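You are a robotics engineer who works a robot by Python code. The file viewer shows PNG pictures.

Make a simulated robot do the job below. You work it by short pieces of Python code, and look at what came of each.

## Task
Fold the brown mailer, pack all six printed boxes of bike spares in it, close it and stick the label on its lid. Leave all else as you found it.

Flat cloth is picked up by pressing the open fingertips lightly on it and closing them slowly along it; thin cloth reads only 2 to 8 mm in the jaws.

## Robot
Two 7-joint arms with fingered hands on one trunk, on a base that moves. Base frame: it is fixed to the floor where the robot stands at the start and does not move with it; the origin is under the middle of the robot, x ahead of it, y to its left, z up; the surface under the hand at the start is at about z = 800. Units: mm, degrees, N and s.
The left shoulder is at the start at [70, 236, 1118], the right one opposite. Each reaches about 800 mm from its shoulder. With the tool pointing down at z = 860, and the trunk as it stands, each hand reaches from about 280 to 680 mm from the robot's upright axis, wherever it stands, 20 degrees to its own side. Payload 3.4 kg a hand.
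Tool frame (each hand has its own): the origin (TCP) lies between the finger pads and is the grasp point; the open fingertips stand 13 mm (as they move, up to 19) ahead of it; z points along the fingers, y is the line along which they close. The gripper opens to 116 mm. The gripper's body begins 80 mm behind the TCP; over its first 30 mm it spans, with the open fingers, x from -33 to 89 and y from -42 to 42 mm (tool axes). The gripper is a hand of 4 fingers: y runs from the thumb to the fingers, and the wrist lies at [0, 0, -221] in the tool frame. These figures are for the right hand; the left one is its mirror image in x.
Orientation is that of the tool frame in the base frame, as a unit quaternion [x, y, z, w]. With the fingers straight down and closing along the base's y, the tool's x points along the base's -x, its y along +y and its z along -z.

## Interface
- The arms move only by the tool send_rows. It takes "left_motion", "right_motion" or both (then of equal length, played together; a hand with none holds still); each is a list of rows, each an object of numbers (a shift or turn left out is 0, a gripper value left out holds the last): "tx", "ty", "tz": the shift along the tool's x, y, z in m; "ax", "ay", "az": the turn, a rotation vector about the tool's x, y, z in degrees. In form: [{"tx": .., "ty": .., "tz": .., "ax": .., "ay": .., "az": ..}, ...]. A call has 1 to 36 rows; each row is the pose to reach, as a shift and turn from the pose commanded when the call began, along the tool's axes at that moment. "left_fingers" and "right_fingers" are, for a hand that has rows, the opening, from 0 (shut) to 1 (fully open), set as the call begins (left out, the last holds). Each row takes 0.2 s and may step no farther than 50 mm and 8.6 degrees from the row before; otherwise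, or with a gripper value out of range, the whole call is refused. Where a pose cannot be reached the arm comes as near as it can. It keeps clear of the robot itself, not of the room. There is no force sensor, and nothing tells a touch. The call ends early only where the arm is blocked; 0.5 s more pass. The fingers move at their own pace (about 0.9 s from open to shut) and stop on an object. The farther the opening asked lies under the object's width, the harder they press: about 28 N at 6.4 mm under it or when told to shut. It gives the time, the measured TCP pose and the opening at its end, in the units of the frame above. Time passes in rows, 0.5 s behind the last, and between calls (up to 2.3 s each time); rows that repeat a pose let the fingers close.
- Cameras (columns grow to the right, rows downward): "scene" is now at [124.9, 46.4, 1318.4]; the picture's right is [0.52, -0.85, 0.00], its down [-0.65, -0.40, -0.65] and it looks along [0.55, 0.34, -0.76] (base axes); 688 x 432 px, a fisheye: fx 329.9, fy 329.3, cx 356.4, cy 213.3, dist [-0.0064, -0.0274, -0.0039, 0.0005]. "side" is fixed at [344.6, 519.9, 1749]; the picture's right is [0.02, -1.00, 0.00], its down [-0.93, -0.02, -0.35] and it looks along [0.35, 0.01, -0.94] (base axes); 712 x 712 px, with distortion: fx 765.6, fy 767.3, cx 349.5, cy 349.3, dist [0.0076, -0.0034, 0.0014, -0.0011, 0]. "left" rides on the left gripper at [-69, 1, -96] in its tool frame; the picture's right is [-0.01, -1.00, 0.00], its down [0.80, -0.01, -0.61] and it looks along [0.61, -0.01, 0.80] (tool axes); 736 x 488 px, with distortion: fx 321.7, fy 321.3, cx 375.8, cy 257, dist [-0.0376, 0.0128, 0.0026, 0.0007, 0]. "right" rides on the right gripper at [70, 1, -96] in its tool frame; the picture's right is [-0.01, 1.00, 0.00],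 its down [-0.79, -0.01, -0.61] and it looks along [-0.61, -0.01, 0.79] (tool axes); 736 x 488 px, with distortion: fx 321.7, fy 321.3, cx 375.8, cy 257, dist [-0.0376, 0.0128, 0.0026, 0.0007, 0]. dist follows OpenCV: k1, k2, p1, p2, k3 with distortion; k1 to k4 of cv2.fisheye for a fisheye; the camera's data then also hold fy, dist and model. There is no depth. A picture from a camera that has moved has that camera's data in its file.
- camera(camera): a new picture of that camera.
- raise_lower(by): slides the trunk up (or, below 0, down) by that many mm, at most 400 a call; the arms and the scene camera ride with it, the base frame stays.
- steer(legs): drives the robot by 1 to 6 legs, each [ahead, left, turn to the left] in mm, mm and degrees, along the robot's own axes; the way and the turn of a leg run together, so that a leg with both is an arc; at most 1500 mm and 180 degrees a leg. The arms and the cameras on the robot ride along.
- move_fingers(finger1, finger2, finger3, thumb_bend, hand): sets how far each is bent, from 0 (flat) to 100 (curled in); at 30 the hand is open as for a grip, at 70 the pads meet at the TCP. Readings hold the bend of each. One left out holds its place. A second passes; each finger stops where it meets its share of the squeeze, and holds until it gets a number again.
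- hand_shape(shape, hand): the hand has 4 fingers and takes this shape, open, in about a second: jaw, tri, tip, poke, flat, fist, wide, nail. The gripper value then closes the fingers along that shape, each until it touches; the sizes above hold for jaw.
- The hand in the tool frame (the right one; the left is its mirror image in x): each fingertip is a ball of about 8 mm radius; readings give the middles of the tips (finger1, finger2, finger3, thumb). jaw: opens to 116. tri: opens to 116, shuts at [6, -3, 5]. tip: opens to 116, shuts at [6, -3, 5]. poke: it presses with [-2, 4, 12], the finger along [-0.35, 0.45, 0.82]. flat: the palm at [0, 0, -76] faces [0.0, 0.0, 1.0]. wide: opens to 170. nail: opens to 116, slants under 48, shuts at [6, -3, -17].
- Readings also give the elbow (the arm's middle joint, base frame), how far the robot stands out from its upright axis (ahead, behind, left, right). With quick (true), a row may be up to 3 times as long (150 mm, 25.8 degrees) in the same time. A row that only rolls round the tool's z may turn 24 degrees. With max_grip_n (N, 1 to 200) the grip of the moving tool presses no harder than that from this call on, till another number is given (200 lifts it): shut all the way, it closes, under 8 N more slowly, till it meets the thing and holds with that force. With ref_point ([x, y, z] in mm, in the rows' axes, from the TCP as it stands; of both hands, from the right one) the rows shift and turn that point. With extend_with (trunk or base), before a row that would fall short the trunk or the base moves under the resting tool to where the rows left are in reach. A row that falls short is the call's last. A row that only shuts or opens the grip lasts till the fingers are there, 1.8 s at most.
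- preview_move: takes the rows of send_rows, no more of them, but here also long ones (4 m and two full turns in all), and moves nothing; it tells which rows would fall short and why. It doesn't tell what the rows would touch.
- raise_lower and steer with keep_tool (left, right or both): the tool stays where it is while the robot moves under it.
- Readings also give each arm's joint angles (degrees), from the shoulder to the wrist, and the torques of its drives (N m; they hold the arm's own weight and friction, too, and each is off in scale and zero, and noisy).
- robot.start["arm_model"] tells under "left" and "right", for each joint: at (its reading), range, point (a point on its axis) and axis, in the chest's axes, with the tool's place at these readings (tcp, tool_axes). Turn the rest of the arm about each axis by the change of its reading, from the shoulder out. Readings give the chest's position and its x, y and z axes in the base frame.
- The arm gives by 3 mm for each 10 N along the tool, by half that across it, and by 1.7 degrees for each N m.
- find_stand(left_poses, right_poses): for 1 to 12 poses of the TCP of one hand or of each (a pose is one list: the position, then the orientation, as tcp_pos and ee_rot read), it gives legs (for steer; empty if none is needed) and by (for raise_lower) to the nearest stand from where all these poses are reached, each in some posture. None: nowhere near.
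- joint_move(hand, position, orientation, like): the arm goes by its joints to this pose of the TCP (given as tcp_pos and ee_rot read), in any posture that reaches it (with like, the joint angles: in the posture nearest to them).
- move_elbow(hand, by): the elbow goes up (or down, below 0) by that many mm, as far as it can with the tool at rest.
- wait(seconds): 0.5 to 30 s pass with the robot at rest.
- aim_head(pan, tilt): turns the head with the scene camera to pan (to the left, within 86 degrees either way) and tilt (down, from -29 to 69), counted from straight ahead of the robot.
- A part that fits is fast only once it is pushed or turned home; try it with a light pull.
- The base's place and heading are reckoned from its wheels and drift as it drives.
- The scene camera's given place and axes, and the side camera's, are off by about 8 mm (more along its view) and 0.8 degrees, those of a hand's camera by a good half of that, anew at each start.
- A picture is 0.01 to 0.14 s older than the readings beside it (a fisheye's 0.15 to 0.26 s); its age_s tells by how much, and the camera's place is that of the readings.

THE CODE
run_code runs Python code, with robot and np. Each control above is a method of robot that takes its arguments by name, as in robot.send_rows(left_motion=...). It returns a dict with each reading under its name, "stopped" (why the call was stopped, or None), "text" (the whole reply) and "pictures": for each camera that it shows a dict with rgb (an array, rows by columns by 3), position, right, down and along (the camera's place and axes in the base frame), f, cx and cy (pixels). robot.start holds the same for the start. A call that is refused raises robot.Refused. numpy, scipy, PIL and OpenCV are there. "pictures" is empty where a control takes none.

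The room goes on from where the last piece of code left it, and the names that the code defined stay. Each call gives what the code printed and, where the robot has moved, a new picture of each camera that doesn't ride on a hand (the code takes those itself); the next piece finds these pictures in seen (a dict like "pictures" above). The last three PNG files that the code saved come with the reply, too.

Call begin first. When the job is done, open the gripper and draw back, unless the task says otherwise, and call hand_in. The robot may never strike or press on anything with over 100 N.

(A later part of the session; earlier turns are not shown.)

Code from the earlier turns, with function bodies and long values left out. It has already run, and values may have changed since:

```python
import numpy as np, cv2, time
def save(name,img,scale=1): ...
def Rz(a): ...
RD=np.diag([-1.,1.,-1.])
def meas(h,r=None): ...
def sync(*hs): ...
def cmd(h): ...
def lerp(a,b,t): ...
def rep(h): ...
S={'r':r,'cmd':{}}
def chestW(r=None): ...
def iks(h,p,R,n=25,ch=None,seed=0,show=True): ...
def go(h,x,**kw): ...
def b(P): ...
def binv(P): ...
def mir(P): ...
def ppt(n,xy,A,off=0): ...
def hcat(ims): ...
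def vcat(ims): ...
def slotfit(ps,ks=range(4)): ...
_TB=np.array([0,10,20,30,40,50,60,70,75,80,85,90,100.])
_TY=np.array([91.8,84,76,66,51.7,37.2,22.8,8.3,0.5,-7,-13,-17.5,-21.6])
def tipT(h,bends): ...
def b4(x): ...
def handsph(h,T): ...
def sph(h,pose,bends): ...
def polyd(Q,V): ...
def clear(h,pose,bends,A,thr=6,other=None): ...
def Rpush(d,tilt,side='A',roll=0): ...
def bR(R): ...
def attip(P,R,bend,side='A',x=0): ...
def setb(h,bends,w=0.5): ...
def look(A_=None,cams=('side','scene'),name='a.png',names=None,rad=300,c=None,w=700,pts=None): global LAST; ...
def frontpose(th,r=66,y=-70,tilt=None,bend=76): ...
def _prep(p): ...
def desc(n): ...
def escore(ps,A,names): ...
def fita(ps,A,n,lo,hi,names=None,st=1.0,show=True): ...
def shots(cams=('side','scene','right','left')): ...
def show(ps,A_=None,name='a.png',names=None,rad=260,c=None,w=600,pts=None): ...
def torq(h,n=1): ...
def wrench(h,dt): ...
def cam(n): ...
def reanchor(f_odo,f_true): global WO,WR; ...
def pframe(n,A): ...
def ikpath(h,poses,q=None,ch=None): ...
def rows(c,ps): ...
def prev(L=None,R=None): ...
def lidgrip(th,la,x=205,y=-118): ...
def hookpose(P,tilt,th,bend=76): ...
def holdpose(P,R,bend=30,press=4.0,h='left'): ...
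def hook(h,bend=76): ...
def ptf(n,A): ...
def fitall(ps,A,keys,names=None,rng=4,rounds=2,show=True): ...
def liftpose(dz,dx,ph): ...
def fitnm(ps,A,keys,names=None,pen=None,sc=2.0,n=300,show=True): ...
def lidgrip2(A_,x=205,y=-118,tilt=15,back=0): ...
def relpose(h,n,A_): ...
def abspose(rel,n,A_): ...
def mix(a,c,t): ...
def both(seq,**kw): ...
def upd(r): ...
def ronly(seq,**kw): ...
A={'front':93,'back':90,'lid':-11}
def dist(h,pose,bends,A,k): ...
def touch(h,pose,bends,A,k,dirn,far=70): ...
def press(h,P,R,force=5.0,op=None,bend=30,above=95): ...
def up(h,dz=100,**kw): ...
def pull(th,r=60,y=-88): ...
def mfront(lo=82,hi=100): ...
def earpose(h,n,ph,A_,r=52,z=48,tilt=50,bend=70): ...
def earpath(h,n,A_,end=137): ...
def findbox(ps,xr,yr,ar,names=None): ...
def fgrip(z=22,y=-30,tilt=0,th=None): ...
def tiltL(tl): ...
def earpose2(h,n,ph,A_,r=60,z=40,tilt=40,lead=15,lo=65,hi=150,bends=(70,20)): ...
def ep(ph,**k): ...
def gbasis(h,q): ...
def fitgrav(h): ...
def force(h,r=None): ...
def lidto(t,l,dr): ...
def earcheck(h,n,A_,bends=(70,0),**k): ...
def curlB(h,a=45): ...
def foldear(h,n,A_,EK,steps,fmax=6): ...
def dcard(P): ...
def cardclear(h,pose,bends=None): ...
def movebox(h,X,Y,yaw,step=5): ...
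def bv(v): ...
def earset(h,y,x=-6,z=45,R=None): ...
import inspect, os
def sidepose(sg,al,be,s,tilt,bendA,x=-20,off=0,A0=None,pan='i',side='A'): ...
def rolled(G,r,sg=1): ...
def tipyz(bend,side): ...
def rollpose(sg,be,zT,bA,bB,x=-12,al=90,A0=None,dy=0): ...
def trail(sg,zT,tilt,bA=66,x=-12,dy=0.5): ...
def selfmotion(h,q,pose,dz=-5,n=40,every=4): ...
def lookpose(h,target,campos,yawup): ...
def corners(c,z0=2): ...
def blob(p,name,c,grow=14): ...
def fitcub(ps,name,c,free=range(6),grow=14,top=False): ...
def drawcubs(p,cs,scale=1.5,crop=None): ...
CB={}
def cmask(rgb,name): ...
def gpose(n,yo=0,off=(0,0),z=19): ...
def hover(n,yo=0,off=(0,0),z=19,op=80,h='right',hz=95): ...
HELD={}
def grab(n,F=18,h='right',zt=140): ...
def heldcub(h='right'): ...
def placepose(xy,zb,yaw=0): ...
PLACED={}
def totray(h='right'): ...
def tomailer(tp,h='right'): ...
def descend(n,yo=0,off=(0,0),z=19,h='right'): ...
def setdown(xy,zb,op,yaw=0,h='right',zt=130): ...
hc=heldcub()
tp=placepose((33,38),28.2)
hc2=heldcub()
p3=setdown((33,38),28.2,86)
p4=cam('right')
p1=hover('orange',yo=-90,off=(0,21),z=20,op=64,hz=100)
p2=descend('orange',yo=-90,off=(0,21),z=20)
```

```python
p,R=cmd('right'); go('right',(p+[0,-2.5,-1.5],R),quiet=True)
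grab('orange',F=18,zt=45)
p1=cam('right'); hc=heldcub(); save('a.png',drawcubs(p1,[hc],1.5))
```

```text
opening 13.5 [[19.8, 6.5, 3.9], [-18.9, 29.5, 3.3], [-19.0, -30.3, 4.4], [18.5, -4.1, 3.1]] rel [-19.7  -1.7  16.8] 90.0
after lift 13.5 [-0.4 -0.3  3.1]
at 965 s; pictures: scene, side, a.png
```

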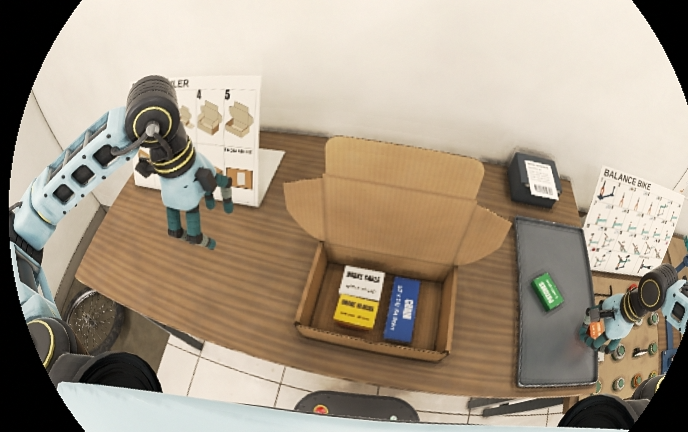

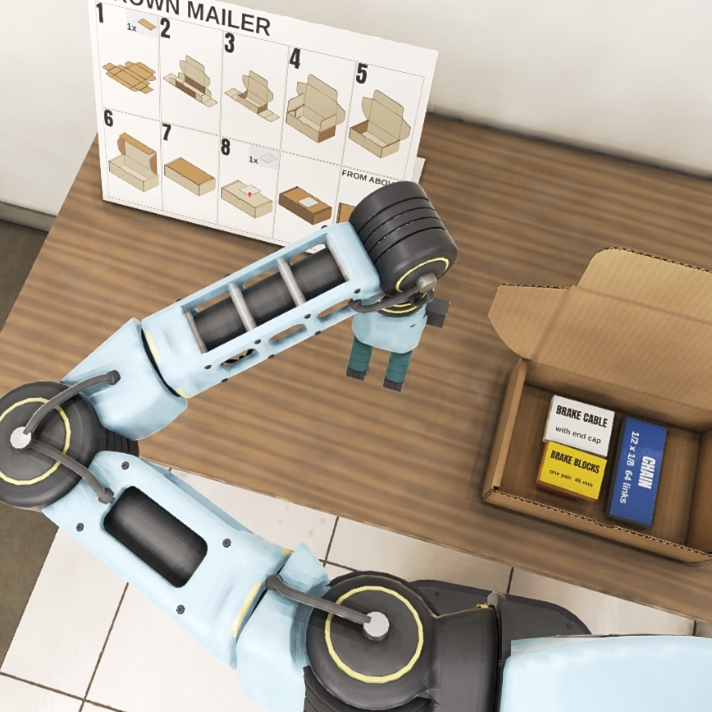

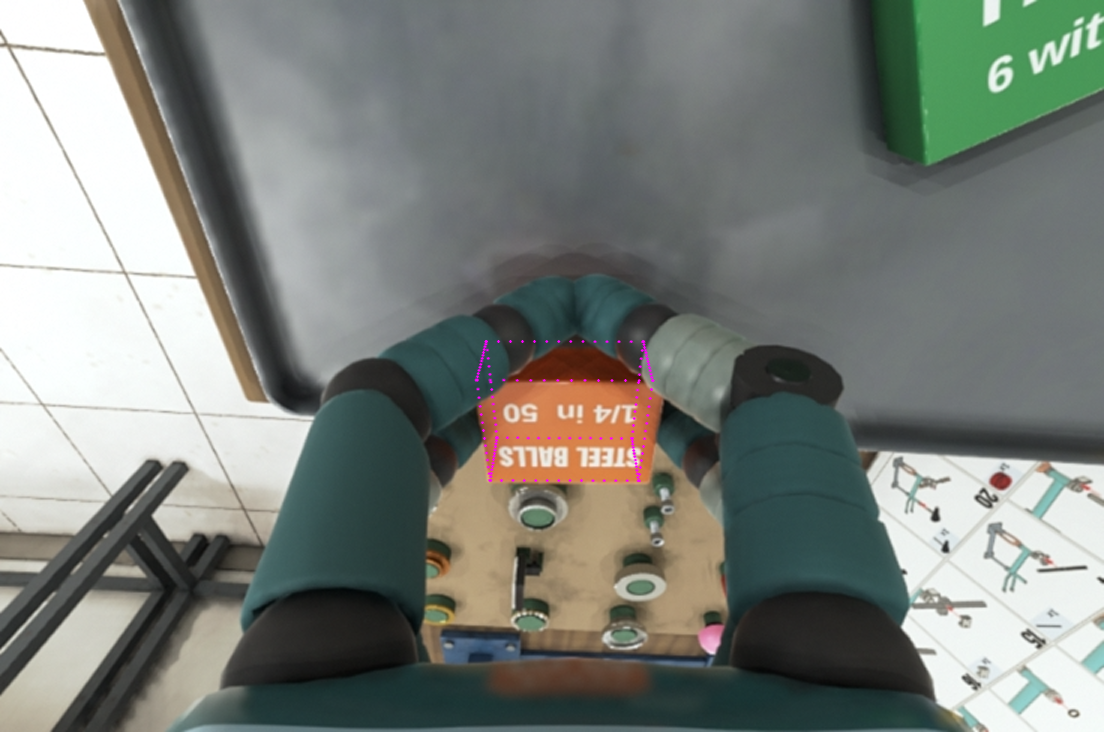

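```python
HELD['rel'][1]=-0.4
up('right',85)
go('right',(np.array([0,-510,130.]),Rz(3)@RD),step=30,quiet=True)
tp=placepose((47,-49),20.4); tomailer(tp)
p2=cam('right'); hc2=heldcub()
p3=setdown((47,-49),20.4,58); p4=cam('right')
save('a.png',vcat([drawcubs(p2,[hc2],1),hcat([drawcubs(p,PLACED.values(),1) for p in (p3,p4)])]))
```

```text
[]
err [ 0.1 -1.1 -0.5] dF [ 0.1  0.3 -1.3]
at 982 s; pictures: scene, side, a.png
```

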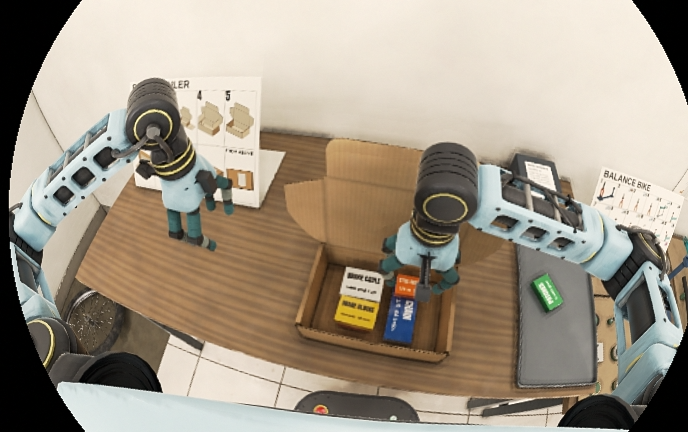

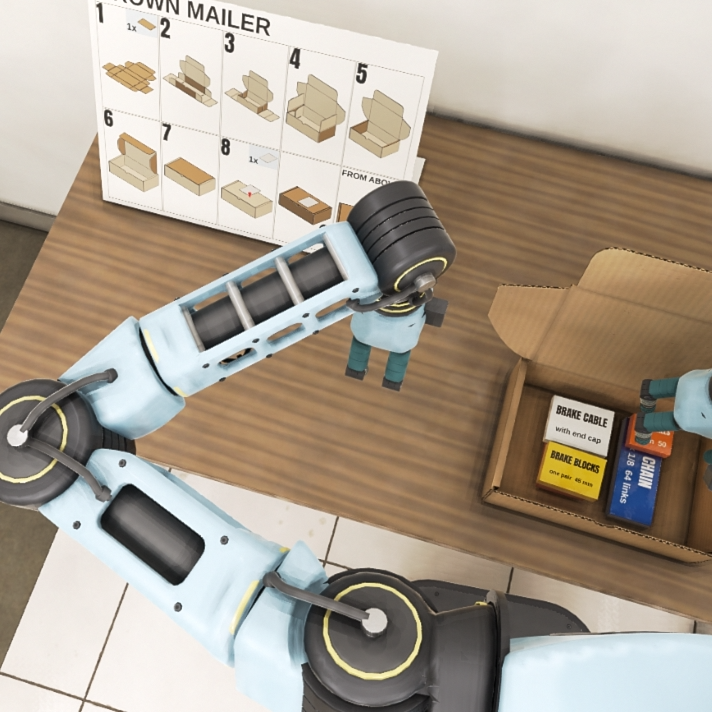

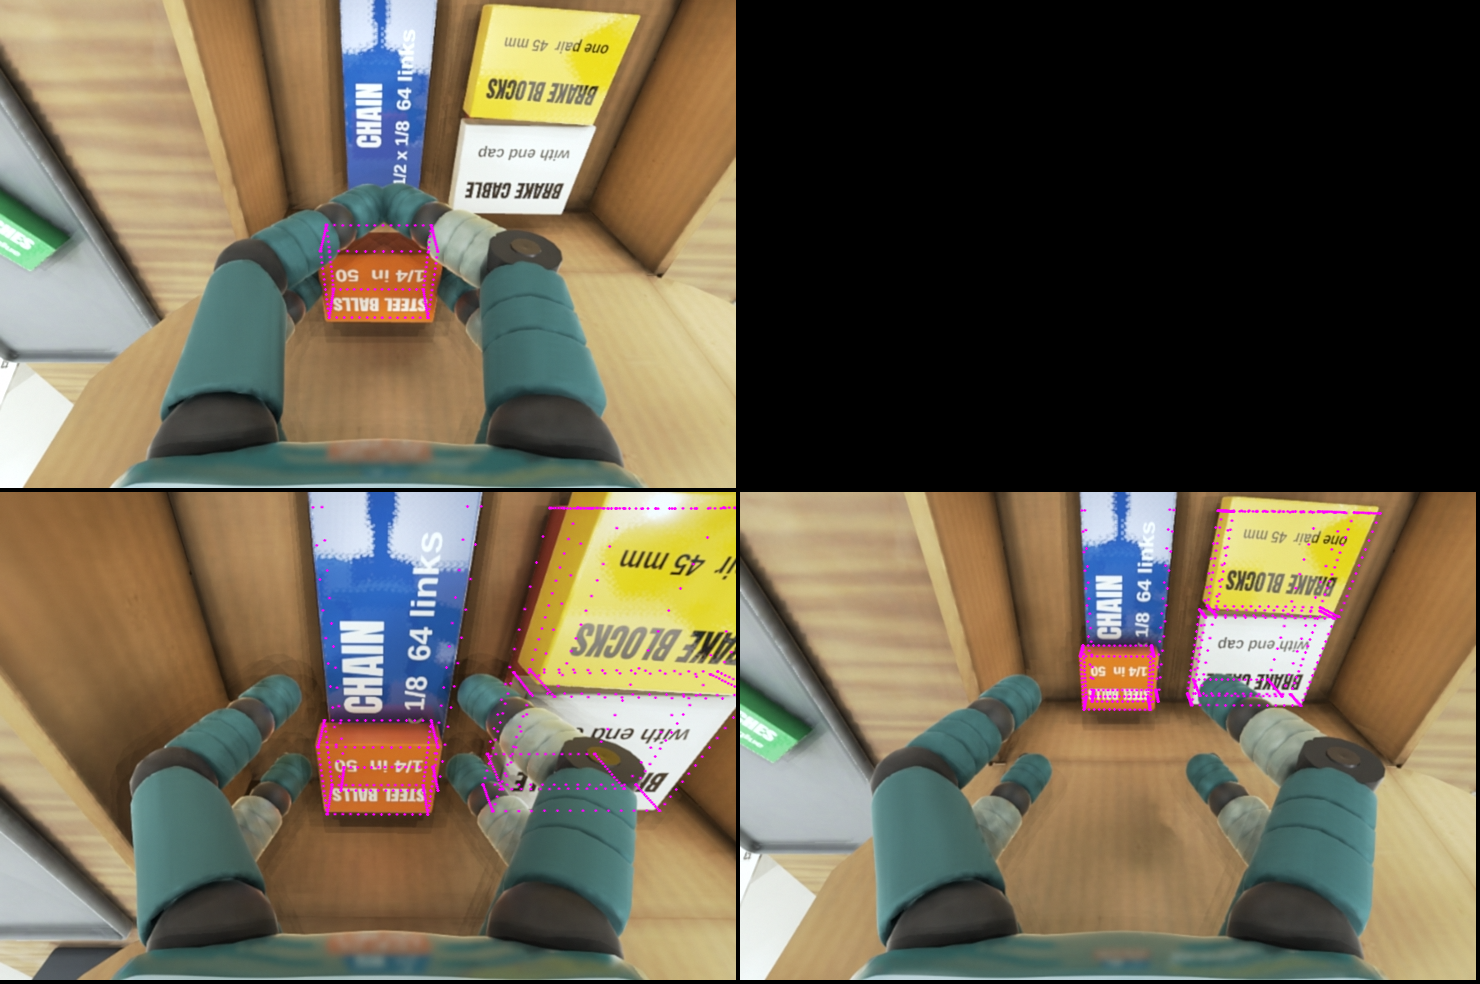

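```python
totray()
p1=hover('green',z=19.5,op=62,hz=100)
p2=descend('green',z=19.5)
grab('green',F=15,zt=130)
tp=placepose((-14,-48),20.4); tomailer(tp)
p3=cam('right'); hc2=heldcub()
save('a.png',hcat([drawcubs(p2,[CB['green']],1),drawcubs(p3,[hc2],1)]))
```

```text
green [70.7, -484.7, 31.3, 71.7, 41.2, 21.6] med 0.72 1
shift [ 0.2  1.9 -0.9]
at [ 0.4  0.7 -0.5] [ 0.5  0.  -1.1]
opening 39.5 [[19.6, 28.9, 3.2], [-18.9, 28.1, 4.0], [-19.0, -26.7, 3.7], [18.0, -27.5, 4.7]] rel [ 0.7 -0.6 16.9] -0.1
after lift 39.5 [-0.4 -0.3  2.1]
at 999 s; pictures: scene, side, a.png
```

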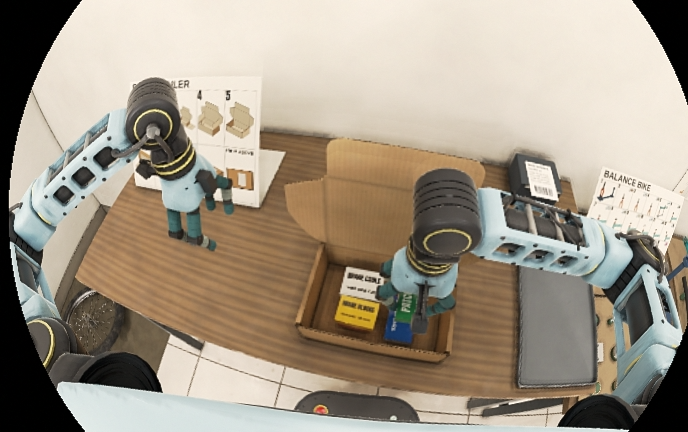

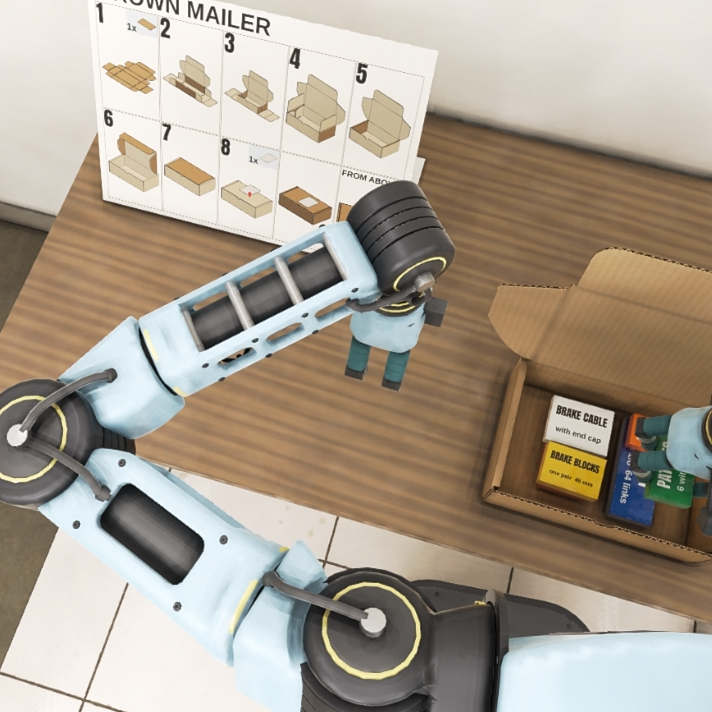

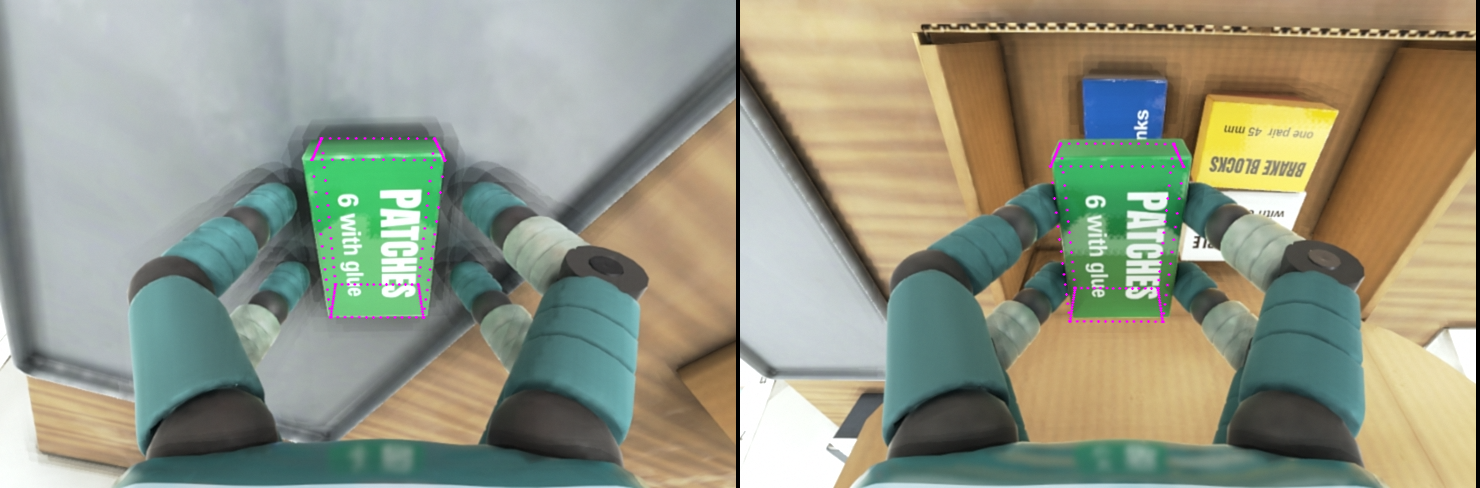

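```python
p3=setdown((-14,-48),20.4,53); p4=cam('right')
save('a.png',hcat([drawcubs(p,PLACED.values(),1) for p in (p3,p4)]))
print(os.listdir('pics')[:10])
```

```text
[]
err [-0.3 -1.1 -0.3] dF [ 0.1  0.7 -1.5]
['1230_side.png', '738_right.png', '1630_right.json', '986_left.png', '1113_right.json', '1541_left.json', '1183_right.png', '001_scene.png', '371_right.json', '1095_right.json']
at 1006 s; pictures: scene, side, a.png
```

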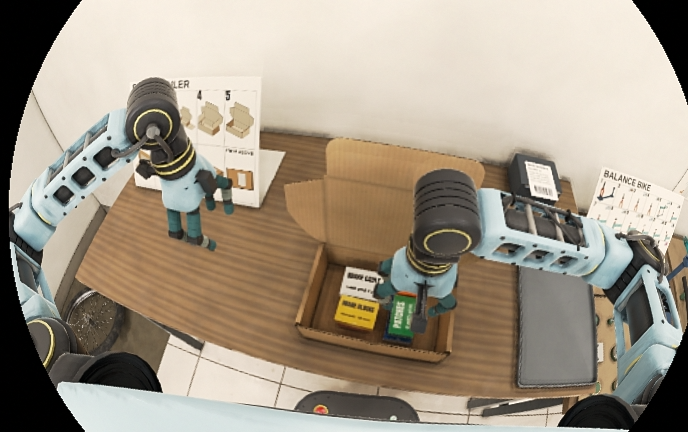

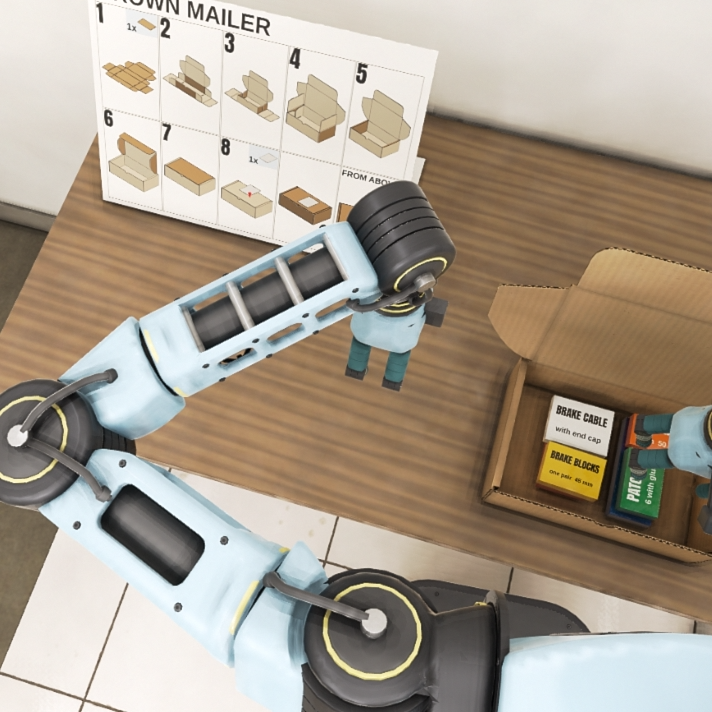

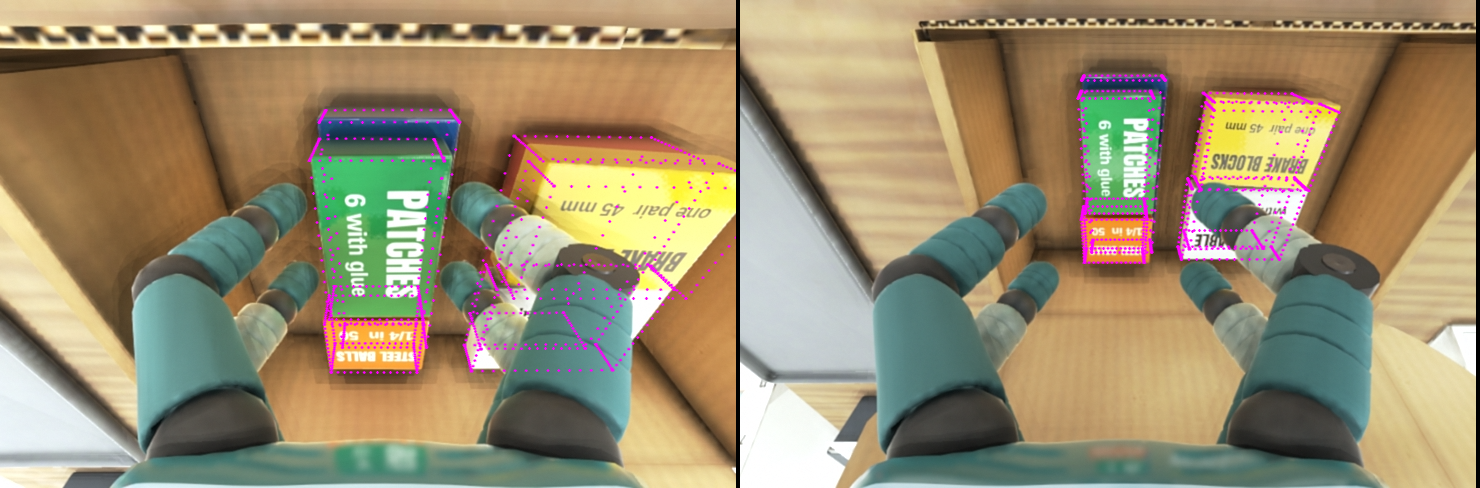

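View card.png

```text
The path card.png is not an absolute path, it should start with `/`. Maybe you meant /card.png?
```

```python
from PIL import Image
im=np.array(Image.open('card.png').convert('RGB')); print(im.shape); save('a.png',im)
```

```text
(1015, 1295, 3)
at 1006 s; pictures: a.png
```

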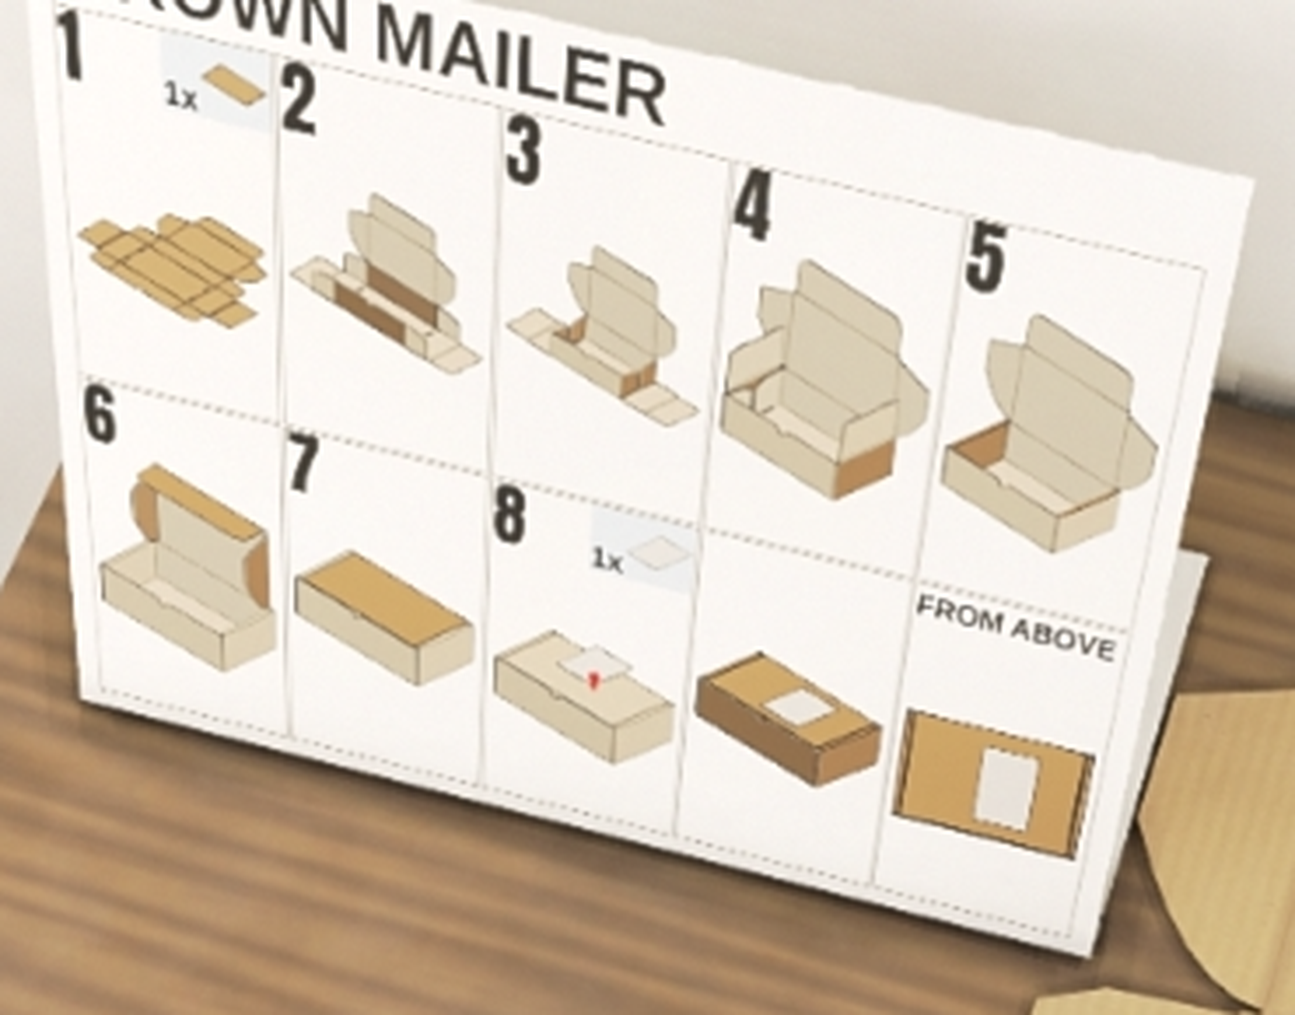

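```python
go('right',[(np.array([-14,-330,140.]),Rz(2)@RD),(np.array([0,-450,190.]),Rz(0)@RD)],step=35,quiet=True)
r=upd(robot.steer(legs=[[-60,6,0]])); r=upd(robot.raise_lower(by=40)); sync(); print(chestW()[0]); rep('left'); rep('right')
ps=shots(); fitnm(ps,A,['X','Y','yaw','back','lid']); fitnm(ps,A,['tuck','dL','dR']); fita(ps,A,'front',84,96,st=0.5); show(ps,rad=300,c=b([30,0,120]))
def tuckgrip(th,sg=-1,s=45,y=92,A0=None,camout=True):
    A2={**(A0 or A),'tuck':th}; F=pframe('tuck',A2); P=ppt('tuck',[319+s,sg*y],A2)[0]
    z=-sg*F[:,1]; x=F[:,0]*(1 if sg<0 else -1)*(1 if camout else -1); R=np.c_[x,np.cross(z,x),z]
    return (P,R),A2
pp=[]
for th in (0,30,60,90,102):
    P_,A2=tuckgrip(th); pp.append(P_); print(th,np.round(P_[0]),clear('right',P_,70,A2))
iks('right',*pp[0],n=20)
```

```text
[-416.16 -150.7   445.5 ]
left pos [-74.2 152.  241. ] err [0. 0. 0.] rot err [0. 0. 0.] open 52.1 bend [52.0, 52.0, 52.0, 52.0] q [66, 72, -61, 128, -92, 99, 48]
right pos [ -60.7 -452.7  230. ] err [0. 0. 0.] rot err [0. 0. 0.] open 53.4 bend [52.0, 52.0, 52.0, 51.0] q [57, 98, -57, 136, 93, -87, -44]
{'X': -19.0, 'Y': -129.6, 'yaw': 0.0, 'back': 90.0, 'lid': -9.0} score 473.1
{'tuck': -1.3, 'dL': 0.6, 'dR': -2.9} score 475.5
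front [(89.5, 6.1)]
0 [  95. -222.  281.] ['tuck:t3 -1']
30 [  71. -222.  278.] ['tuck:t0 -1']
60 [  53. -222.  265.] ['tuck:t1 -1']
90 [  43. -222.  243.] ['tuck:t0 -1']
102 [  43. -222.  234.] ['tuck:t1 -1']
  q [19, 25, -5, 89, 114, -80, 25] margin 35 elbow [-202. -482.  221.] wrist [  95. -443.  281.]
  q [19, 23, -2, 89, -69, 82, -154] margin 18 elbow [-202. -473.  217.] wrist [  95. -443.  281.]
  q [83, 60, -110, 89, 15, 57, 158] margin 14 elbow [-140. -583.  416.] wrist [  95. -443.  281.]
  q [96, 56, -128, 89, -153, -60, -30] margin 11 elbow [-127. -573.  444.] wrist [  95. -443.  281.]
at 1011 s; pictures: scene, side, a.png
```

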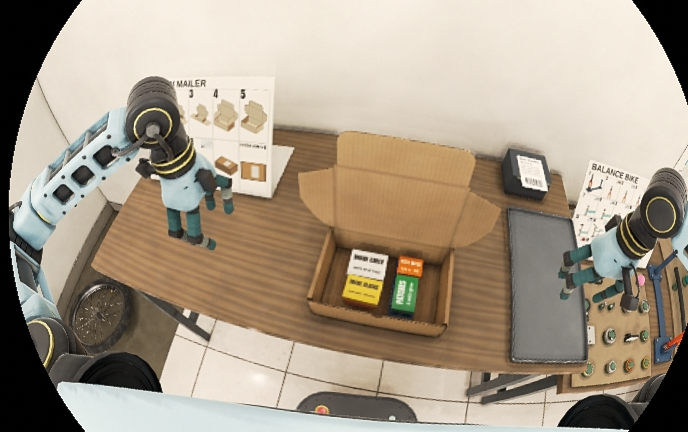

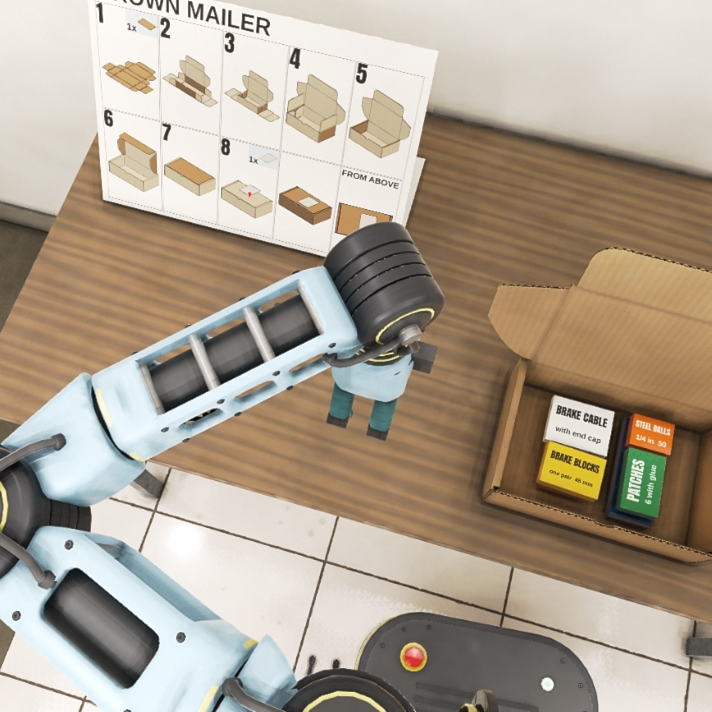

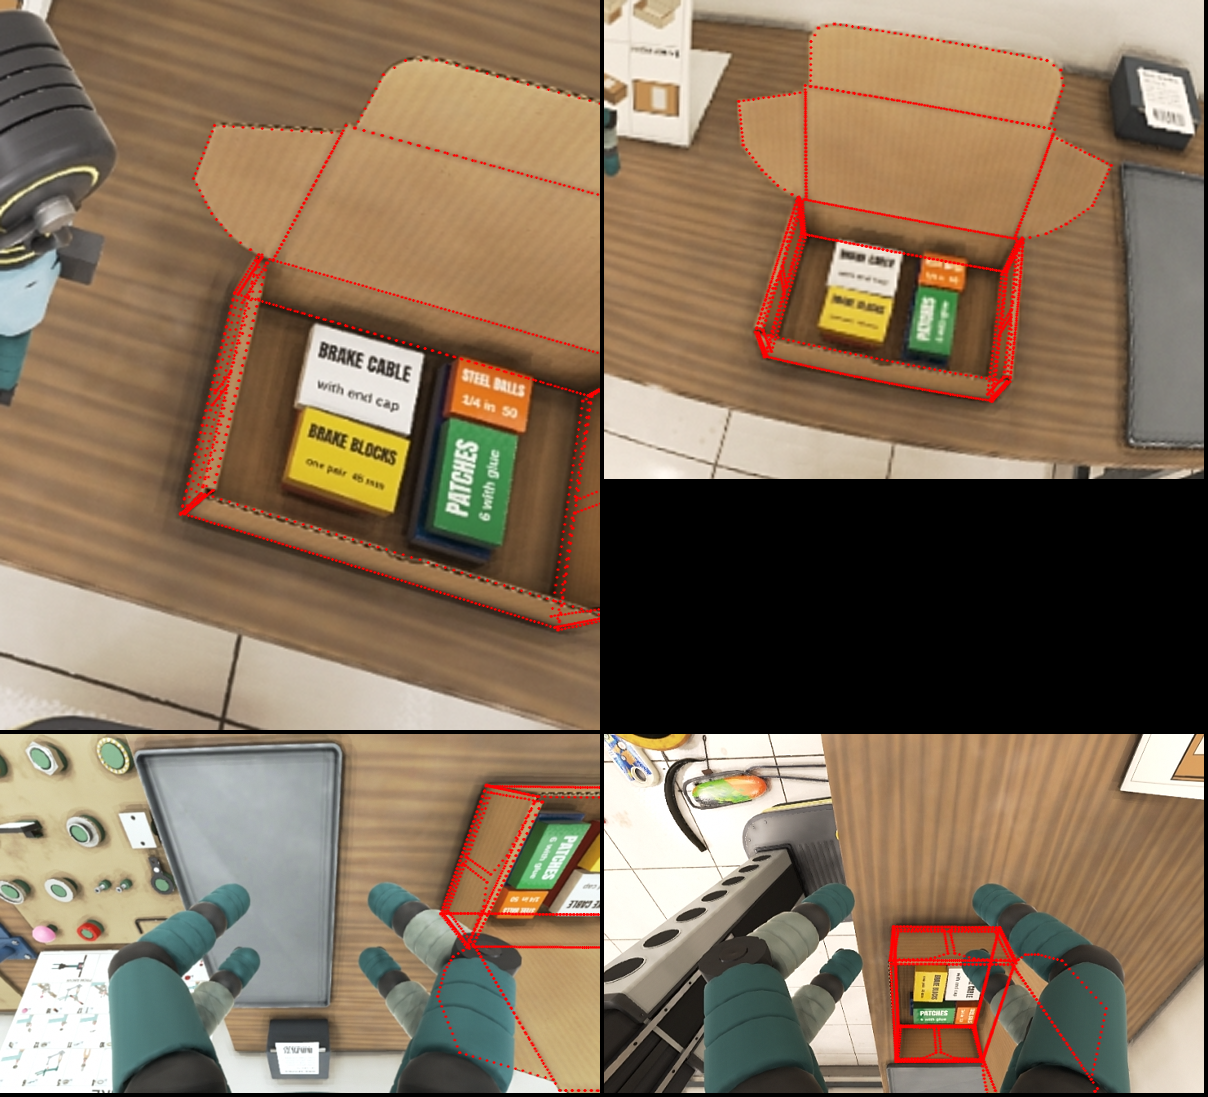

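```python
A.update(tuck=0,dL=0,dR=0,front=89.5)
g0,_=tuckgrip(0); pre=(g0[0]+[0,-110,10],g0[1])
mid=(np.array([40,-420,260.]),lerp(cmd('right'),pre,0.5)[1])
pp=[tuckgrip(th)[0] for th in (0,20,40,60,80,102)]
prev(R=[mid,pre]+pp)
for t in np.linspace(0,1,5): print(clear('right',lerp(cmd('right'),mid,t),52,A,thr=20),clear('right',lerp(mid,pre,t),52,A,thr=20))
ikpath('right',[mid,pre]+pp)
```

```text
ok
[] []
[] []
[] []
[] []
[] []
   q [61, 68, -58, 79, 127, -103, -29] m 12 err 0.0 0.0 elbow [-180. -610.  397.] wrist [ 121. -565.  406.]
   q [21, 49, -13, 80, 140, -83, 14] m 24 err 0.0 0.0 elbow [-210. -571.  283.] wrist [  95. -553.  291.]
   q [20, 27, -6, 89, 116, -79, 25] m 36 err 0.0 0.0 elbow [-201. -489.  224.] wrist [  95. -443.  281.]
   q [16, 25, -2, 93, 113, -81, 7] m 34 err 0.0 0.0 elbow [-216. -482.  213.] wrist [  79. -443.  280.]
   q [12, 25, -1, 96, 112, -80, -13] m 35 err 0.0 0.0 elbow [-230. -483.  208.] wrist [  64. -443.  275.]
   q [9, 24, 0, 98, 112, -80, -34] m 35 err 0.0 0.0 elbow [-243. -484.  204.] wrist [  53. -443.  264.]
   q [7, 24, 0, 98, 112, -80, -56] m 35 err 0.0 0.0 elbow [-253. -484.  201.] wrist [  45. -443.  251.]
   q [6, 23, 0, 97, 112, -81, -81] m 34 err 0.0 0.0 elbow [-258. -481.  198.] wrist [  43. -443.  234.]
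at 1011 s; pictures: scene, side
```

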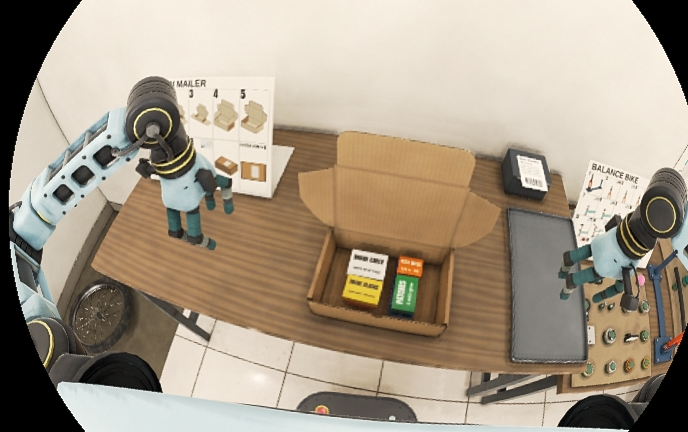

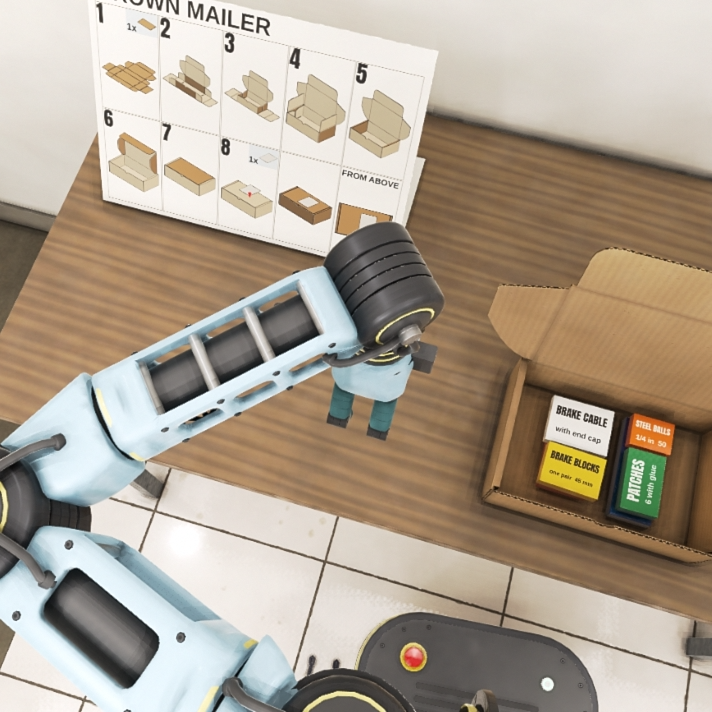

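```python
go('right',[mid,pre],step=30,rf=0.4,max_grip_n=200)
ps=shots(); fitnm(ps,A,['lid','tuck']); 
g0,_=tuckgrip(A['tuck'],s=43,y=88); print(clear('right',g0,54,A,thr=10))
go('right',[(g0[0]+[0,-50,0],g0[1]),g0],step=15)
ps=shots(); show(ps,rad=300,c=b([30,-60,150]))
```

```text
right pos [  93.  -330.6  292.3] err [-1.5  1.   1.6] rot err [-0.1  0.1 -0.1] open 47.0 bend [54.0, 54.0, 54.0, 54.0] q [34, 65, -43, 82, 162, -75, 0]
{'lid': -8.9, 'tuck': -0.1} score 508.1
[]
right pos [  93.5 -216.9  280.1] err [-0.5  0.7  1.4] rot err [-0.1  0.1 -0.1] open 47.0 bend [54.0, 54.0, 54.0, 54.0] q [26, 46, -29, 90, 139, -64, 13]
at 1018 s; pictures: scene, side, a.png
```

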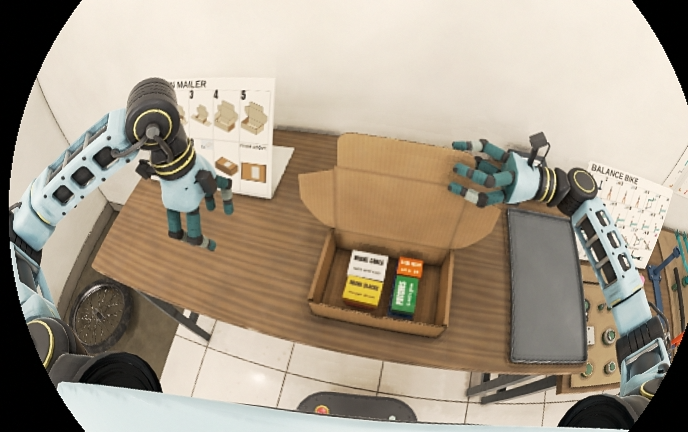

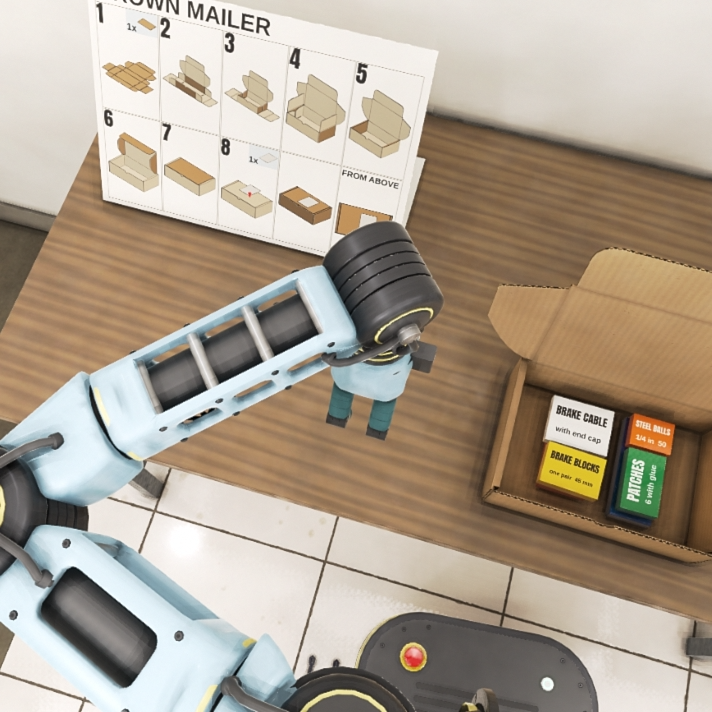

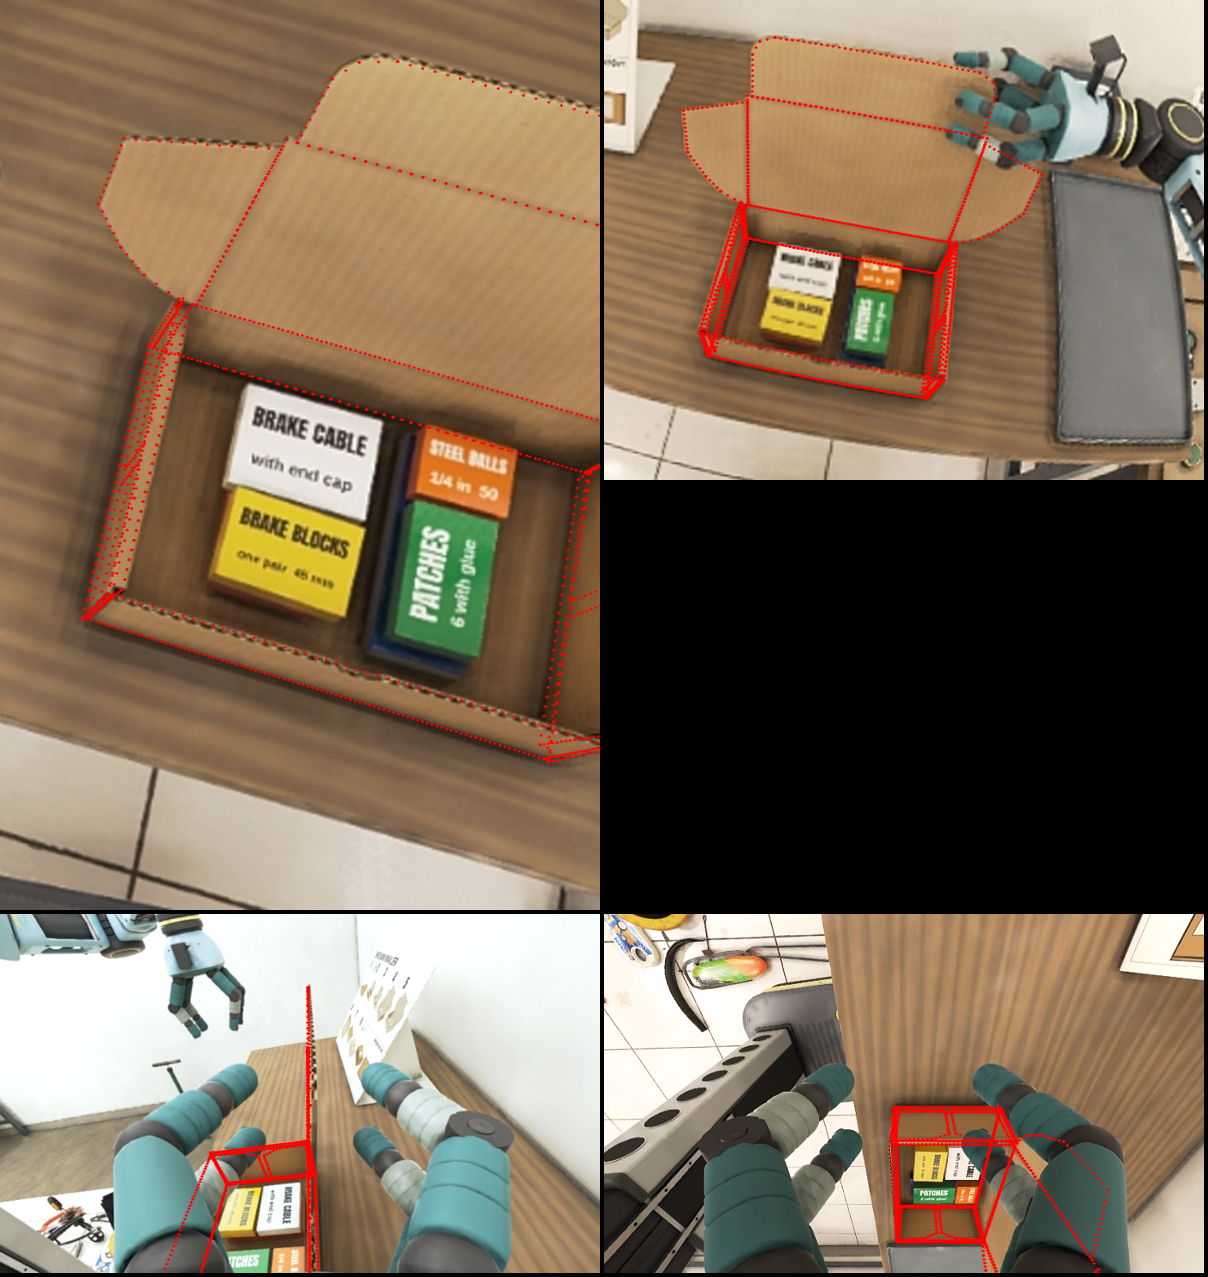

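```python
go('right',cmd('right'),rf=0,hold=4); print(S['r']['right_fingertips'])
rel=relpose('right','tuck',A)
pp=[abspose(rel,'tuck',{**A,'tuck':th}) for th in range(6,55,6)]
go('right',pp,step=10,astep=7)
A2={**A,'tuck':50}; ps=shots(); fitnm(ps,A2,['X','Y','yaw','lid','tuck']); show(ps,A2,rad=300,c=b([30,-60,150])); print(force('right'),S['r']['right_fingertips'])
```

```text
right pos [  93.4 -216.5  279.1] err [-0.6  1.1  0.4] rot err [-0.3  0.2  0.1] open 1.2 bend [71.0, 71.0, 71.0, 69.0] q [26, 46, -29, 90, 139, -64, 13]
[[19.0, 6.7, 3.9], [-19.6, 6.0, 4.0], [-19.1, -6.4, 4.4], [18.1, -7.0, 2.5]]
right pos [  55.4 -217.6  267.9] err [-1.5 -0.   1.3] rot err [-0.   0.2 -0.2] open 1.2 bend [71.0, 71.0, 71.0, 75.0] q [13, 42, -16, 98, 130, -66, -37]
{'X': -18.3, 'Y': -128.5, 'yaw': 0.4, 'lid': -8.7, 'tuck': 52.3} score 493.7
[ 1.1  1.3 -2.8] [[19.0, 6.7, 3.9], [-18.8, 4.7, 3.9], [-18.5, -6.9, 5.4], [17.5, -6.1, 4.1]]
at 1024 s; pictures: scene, side, a.png
```

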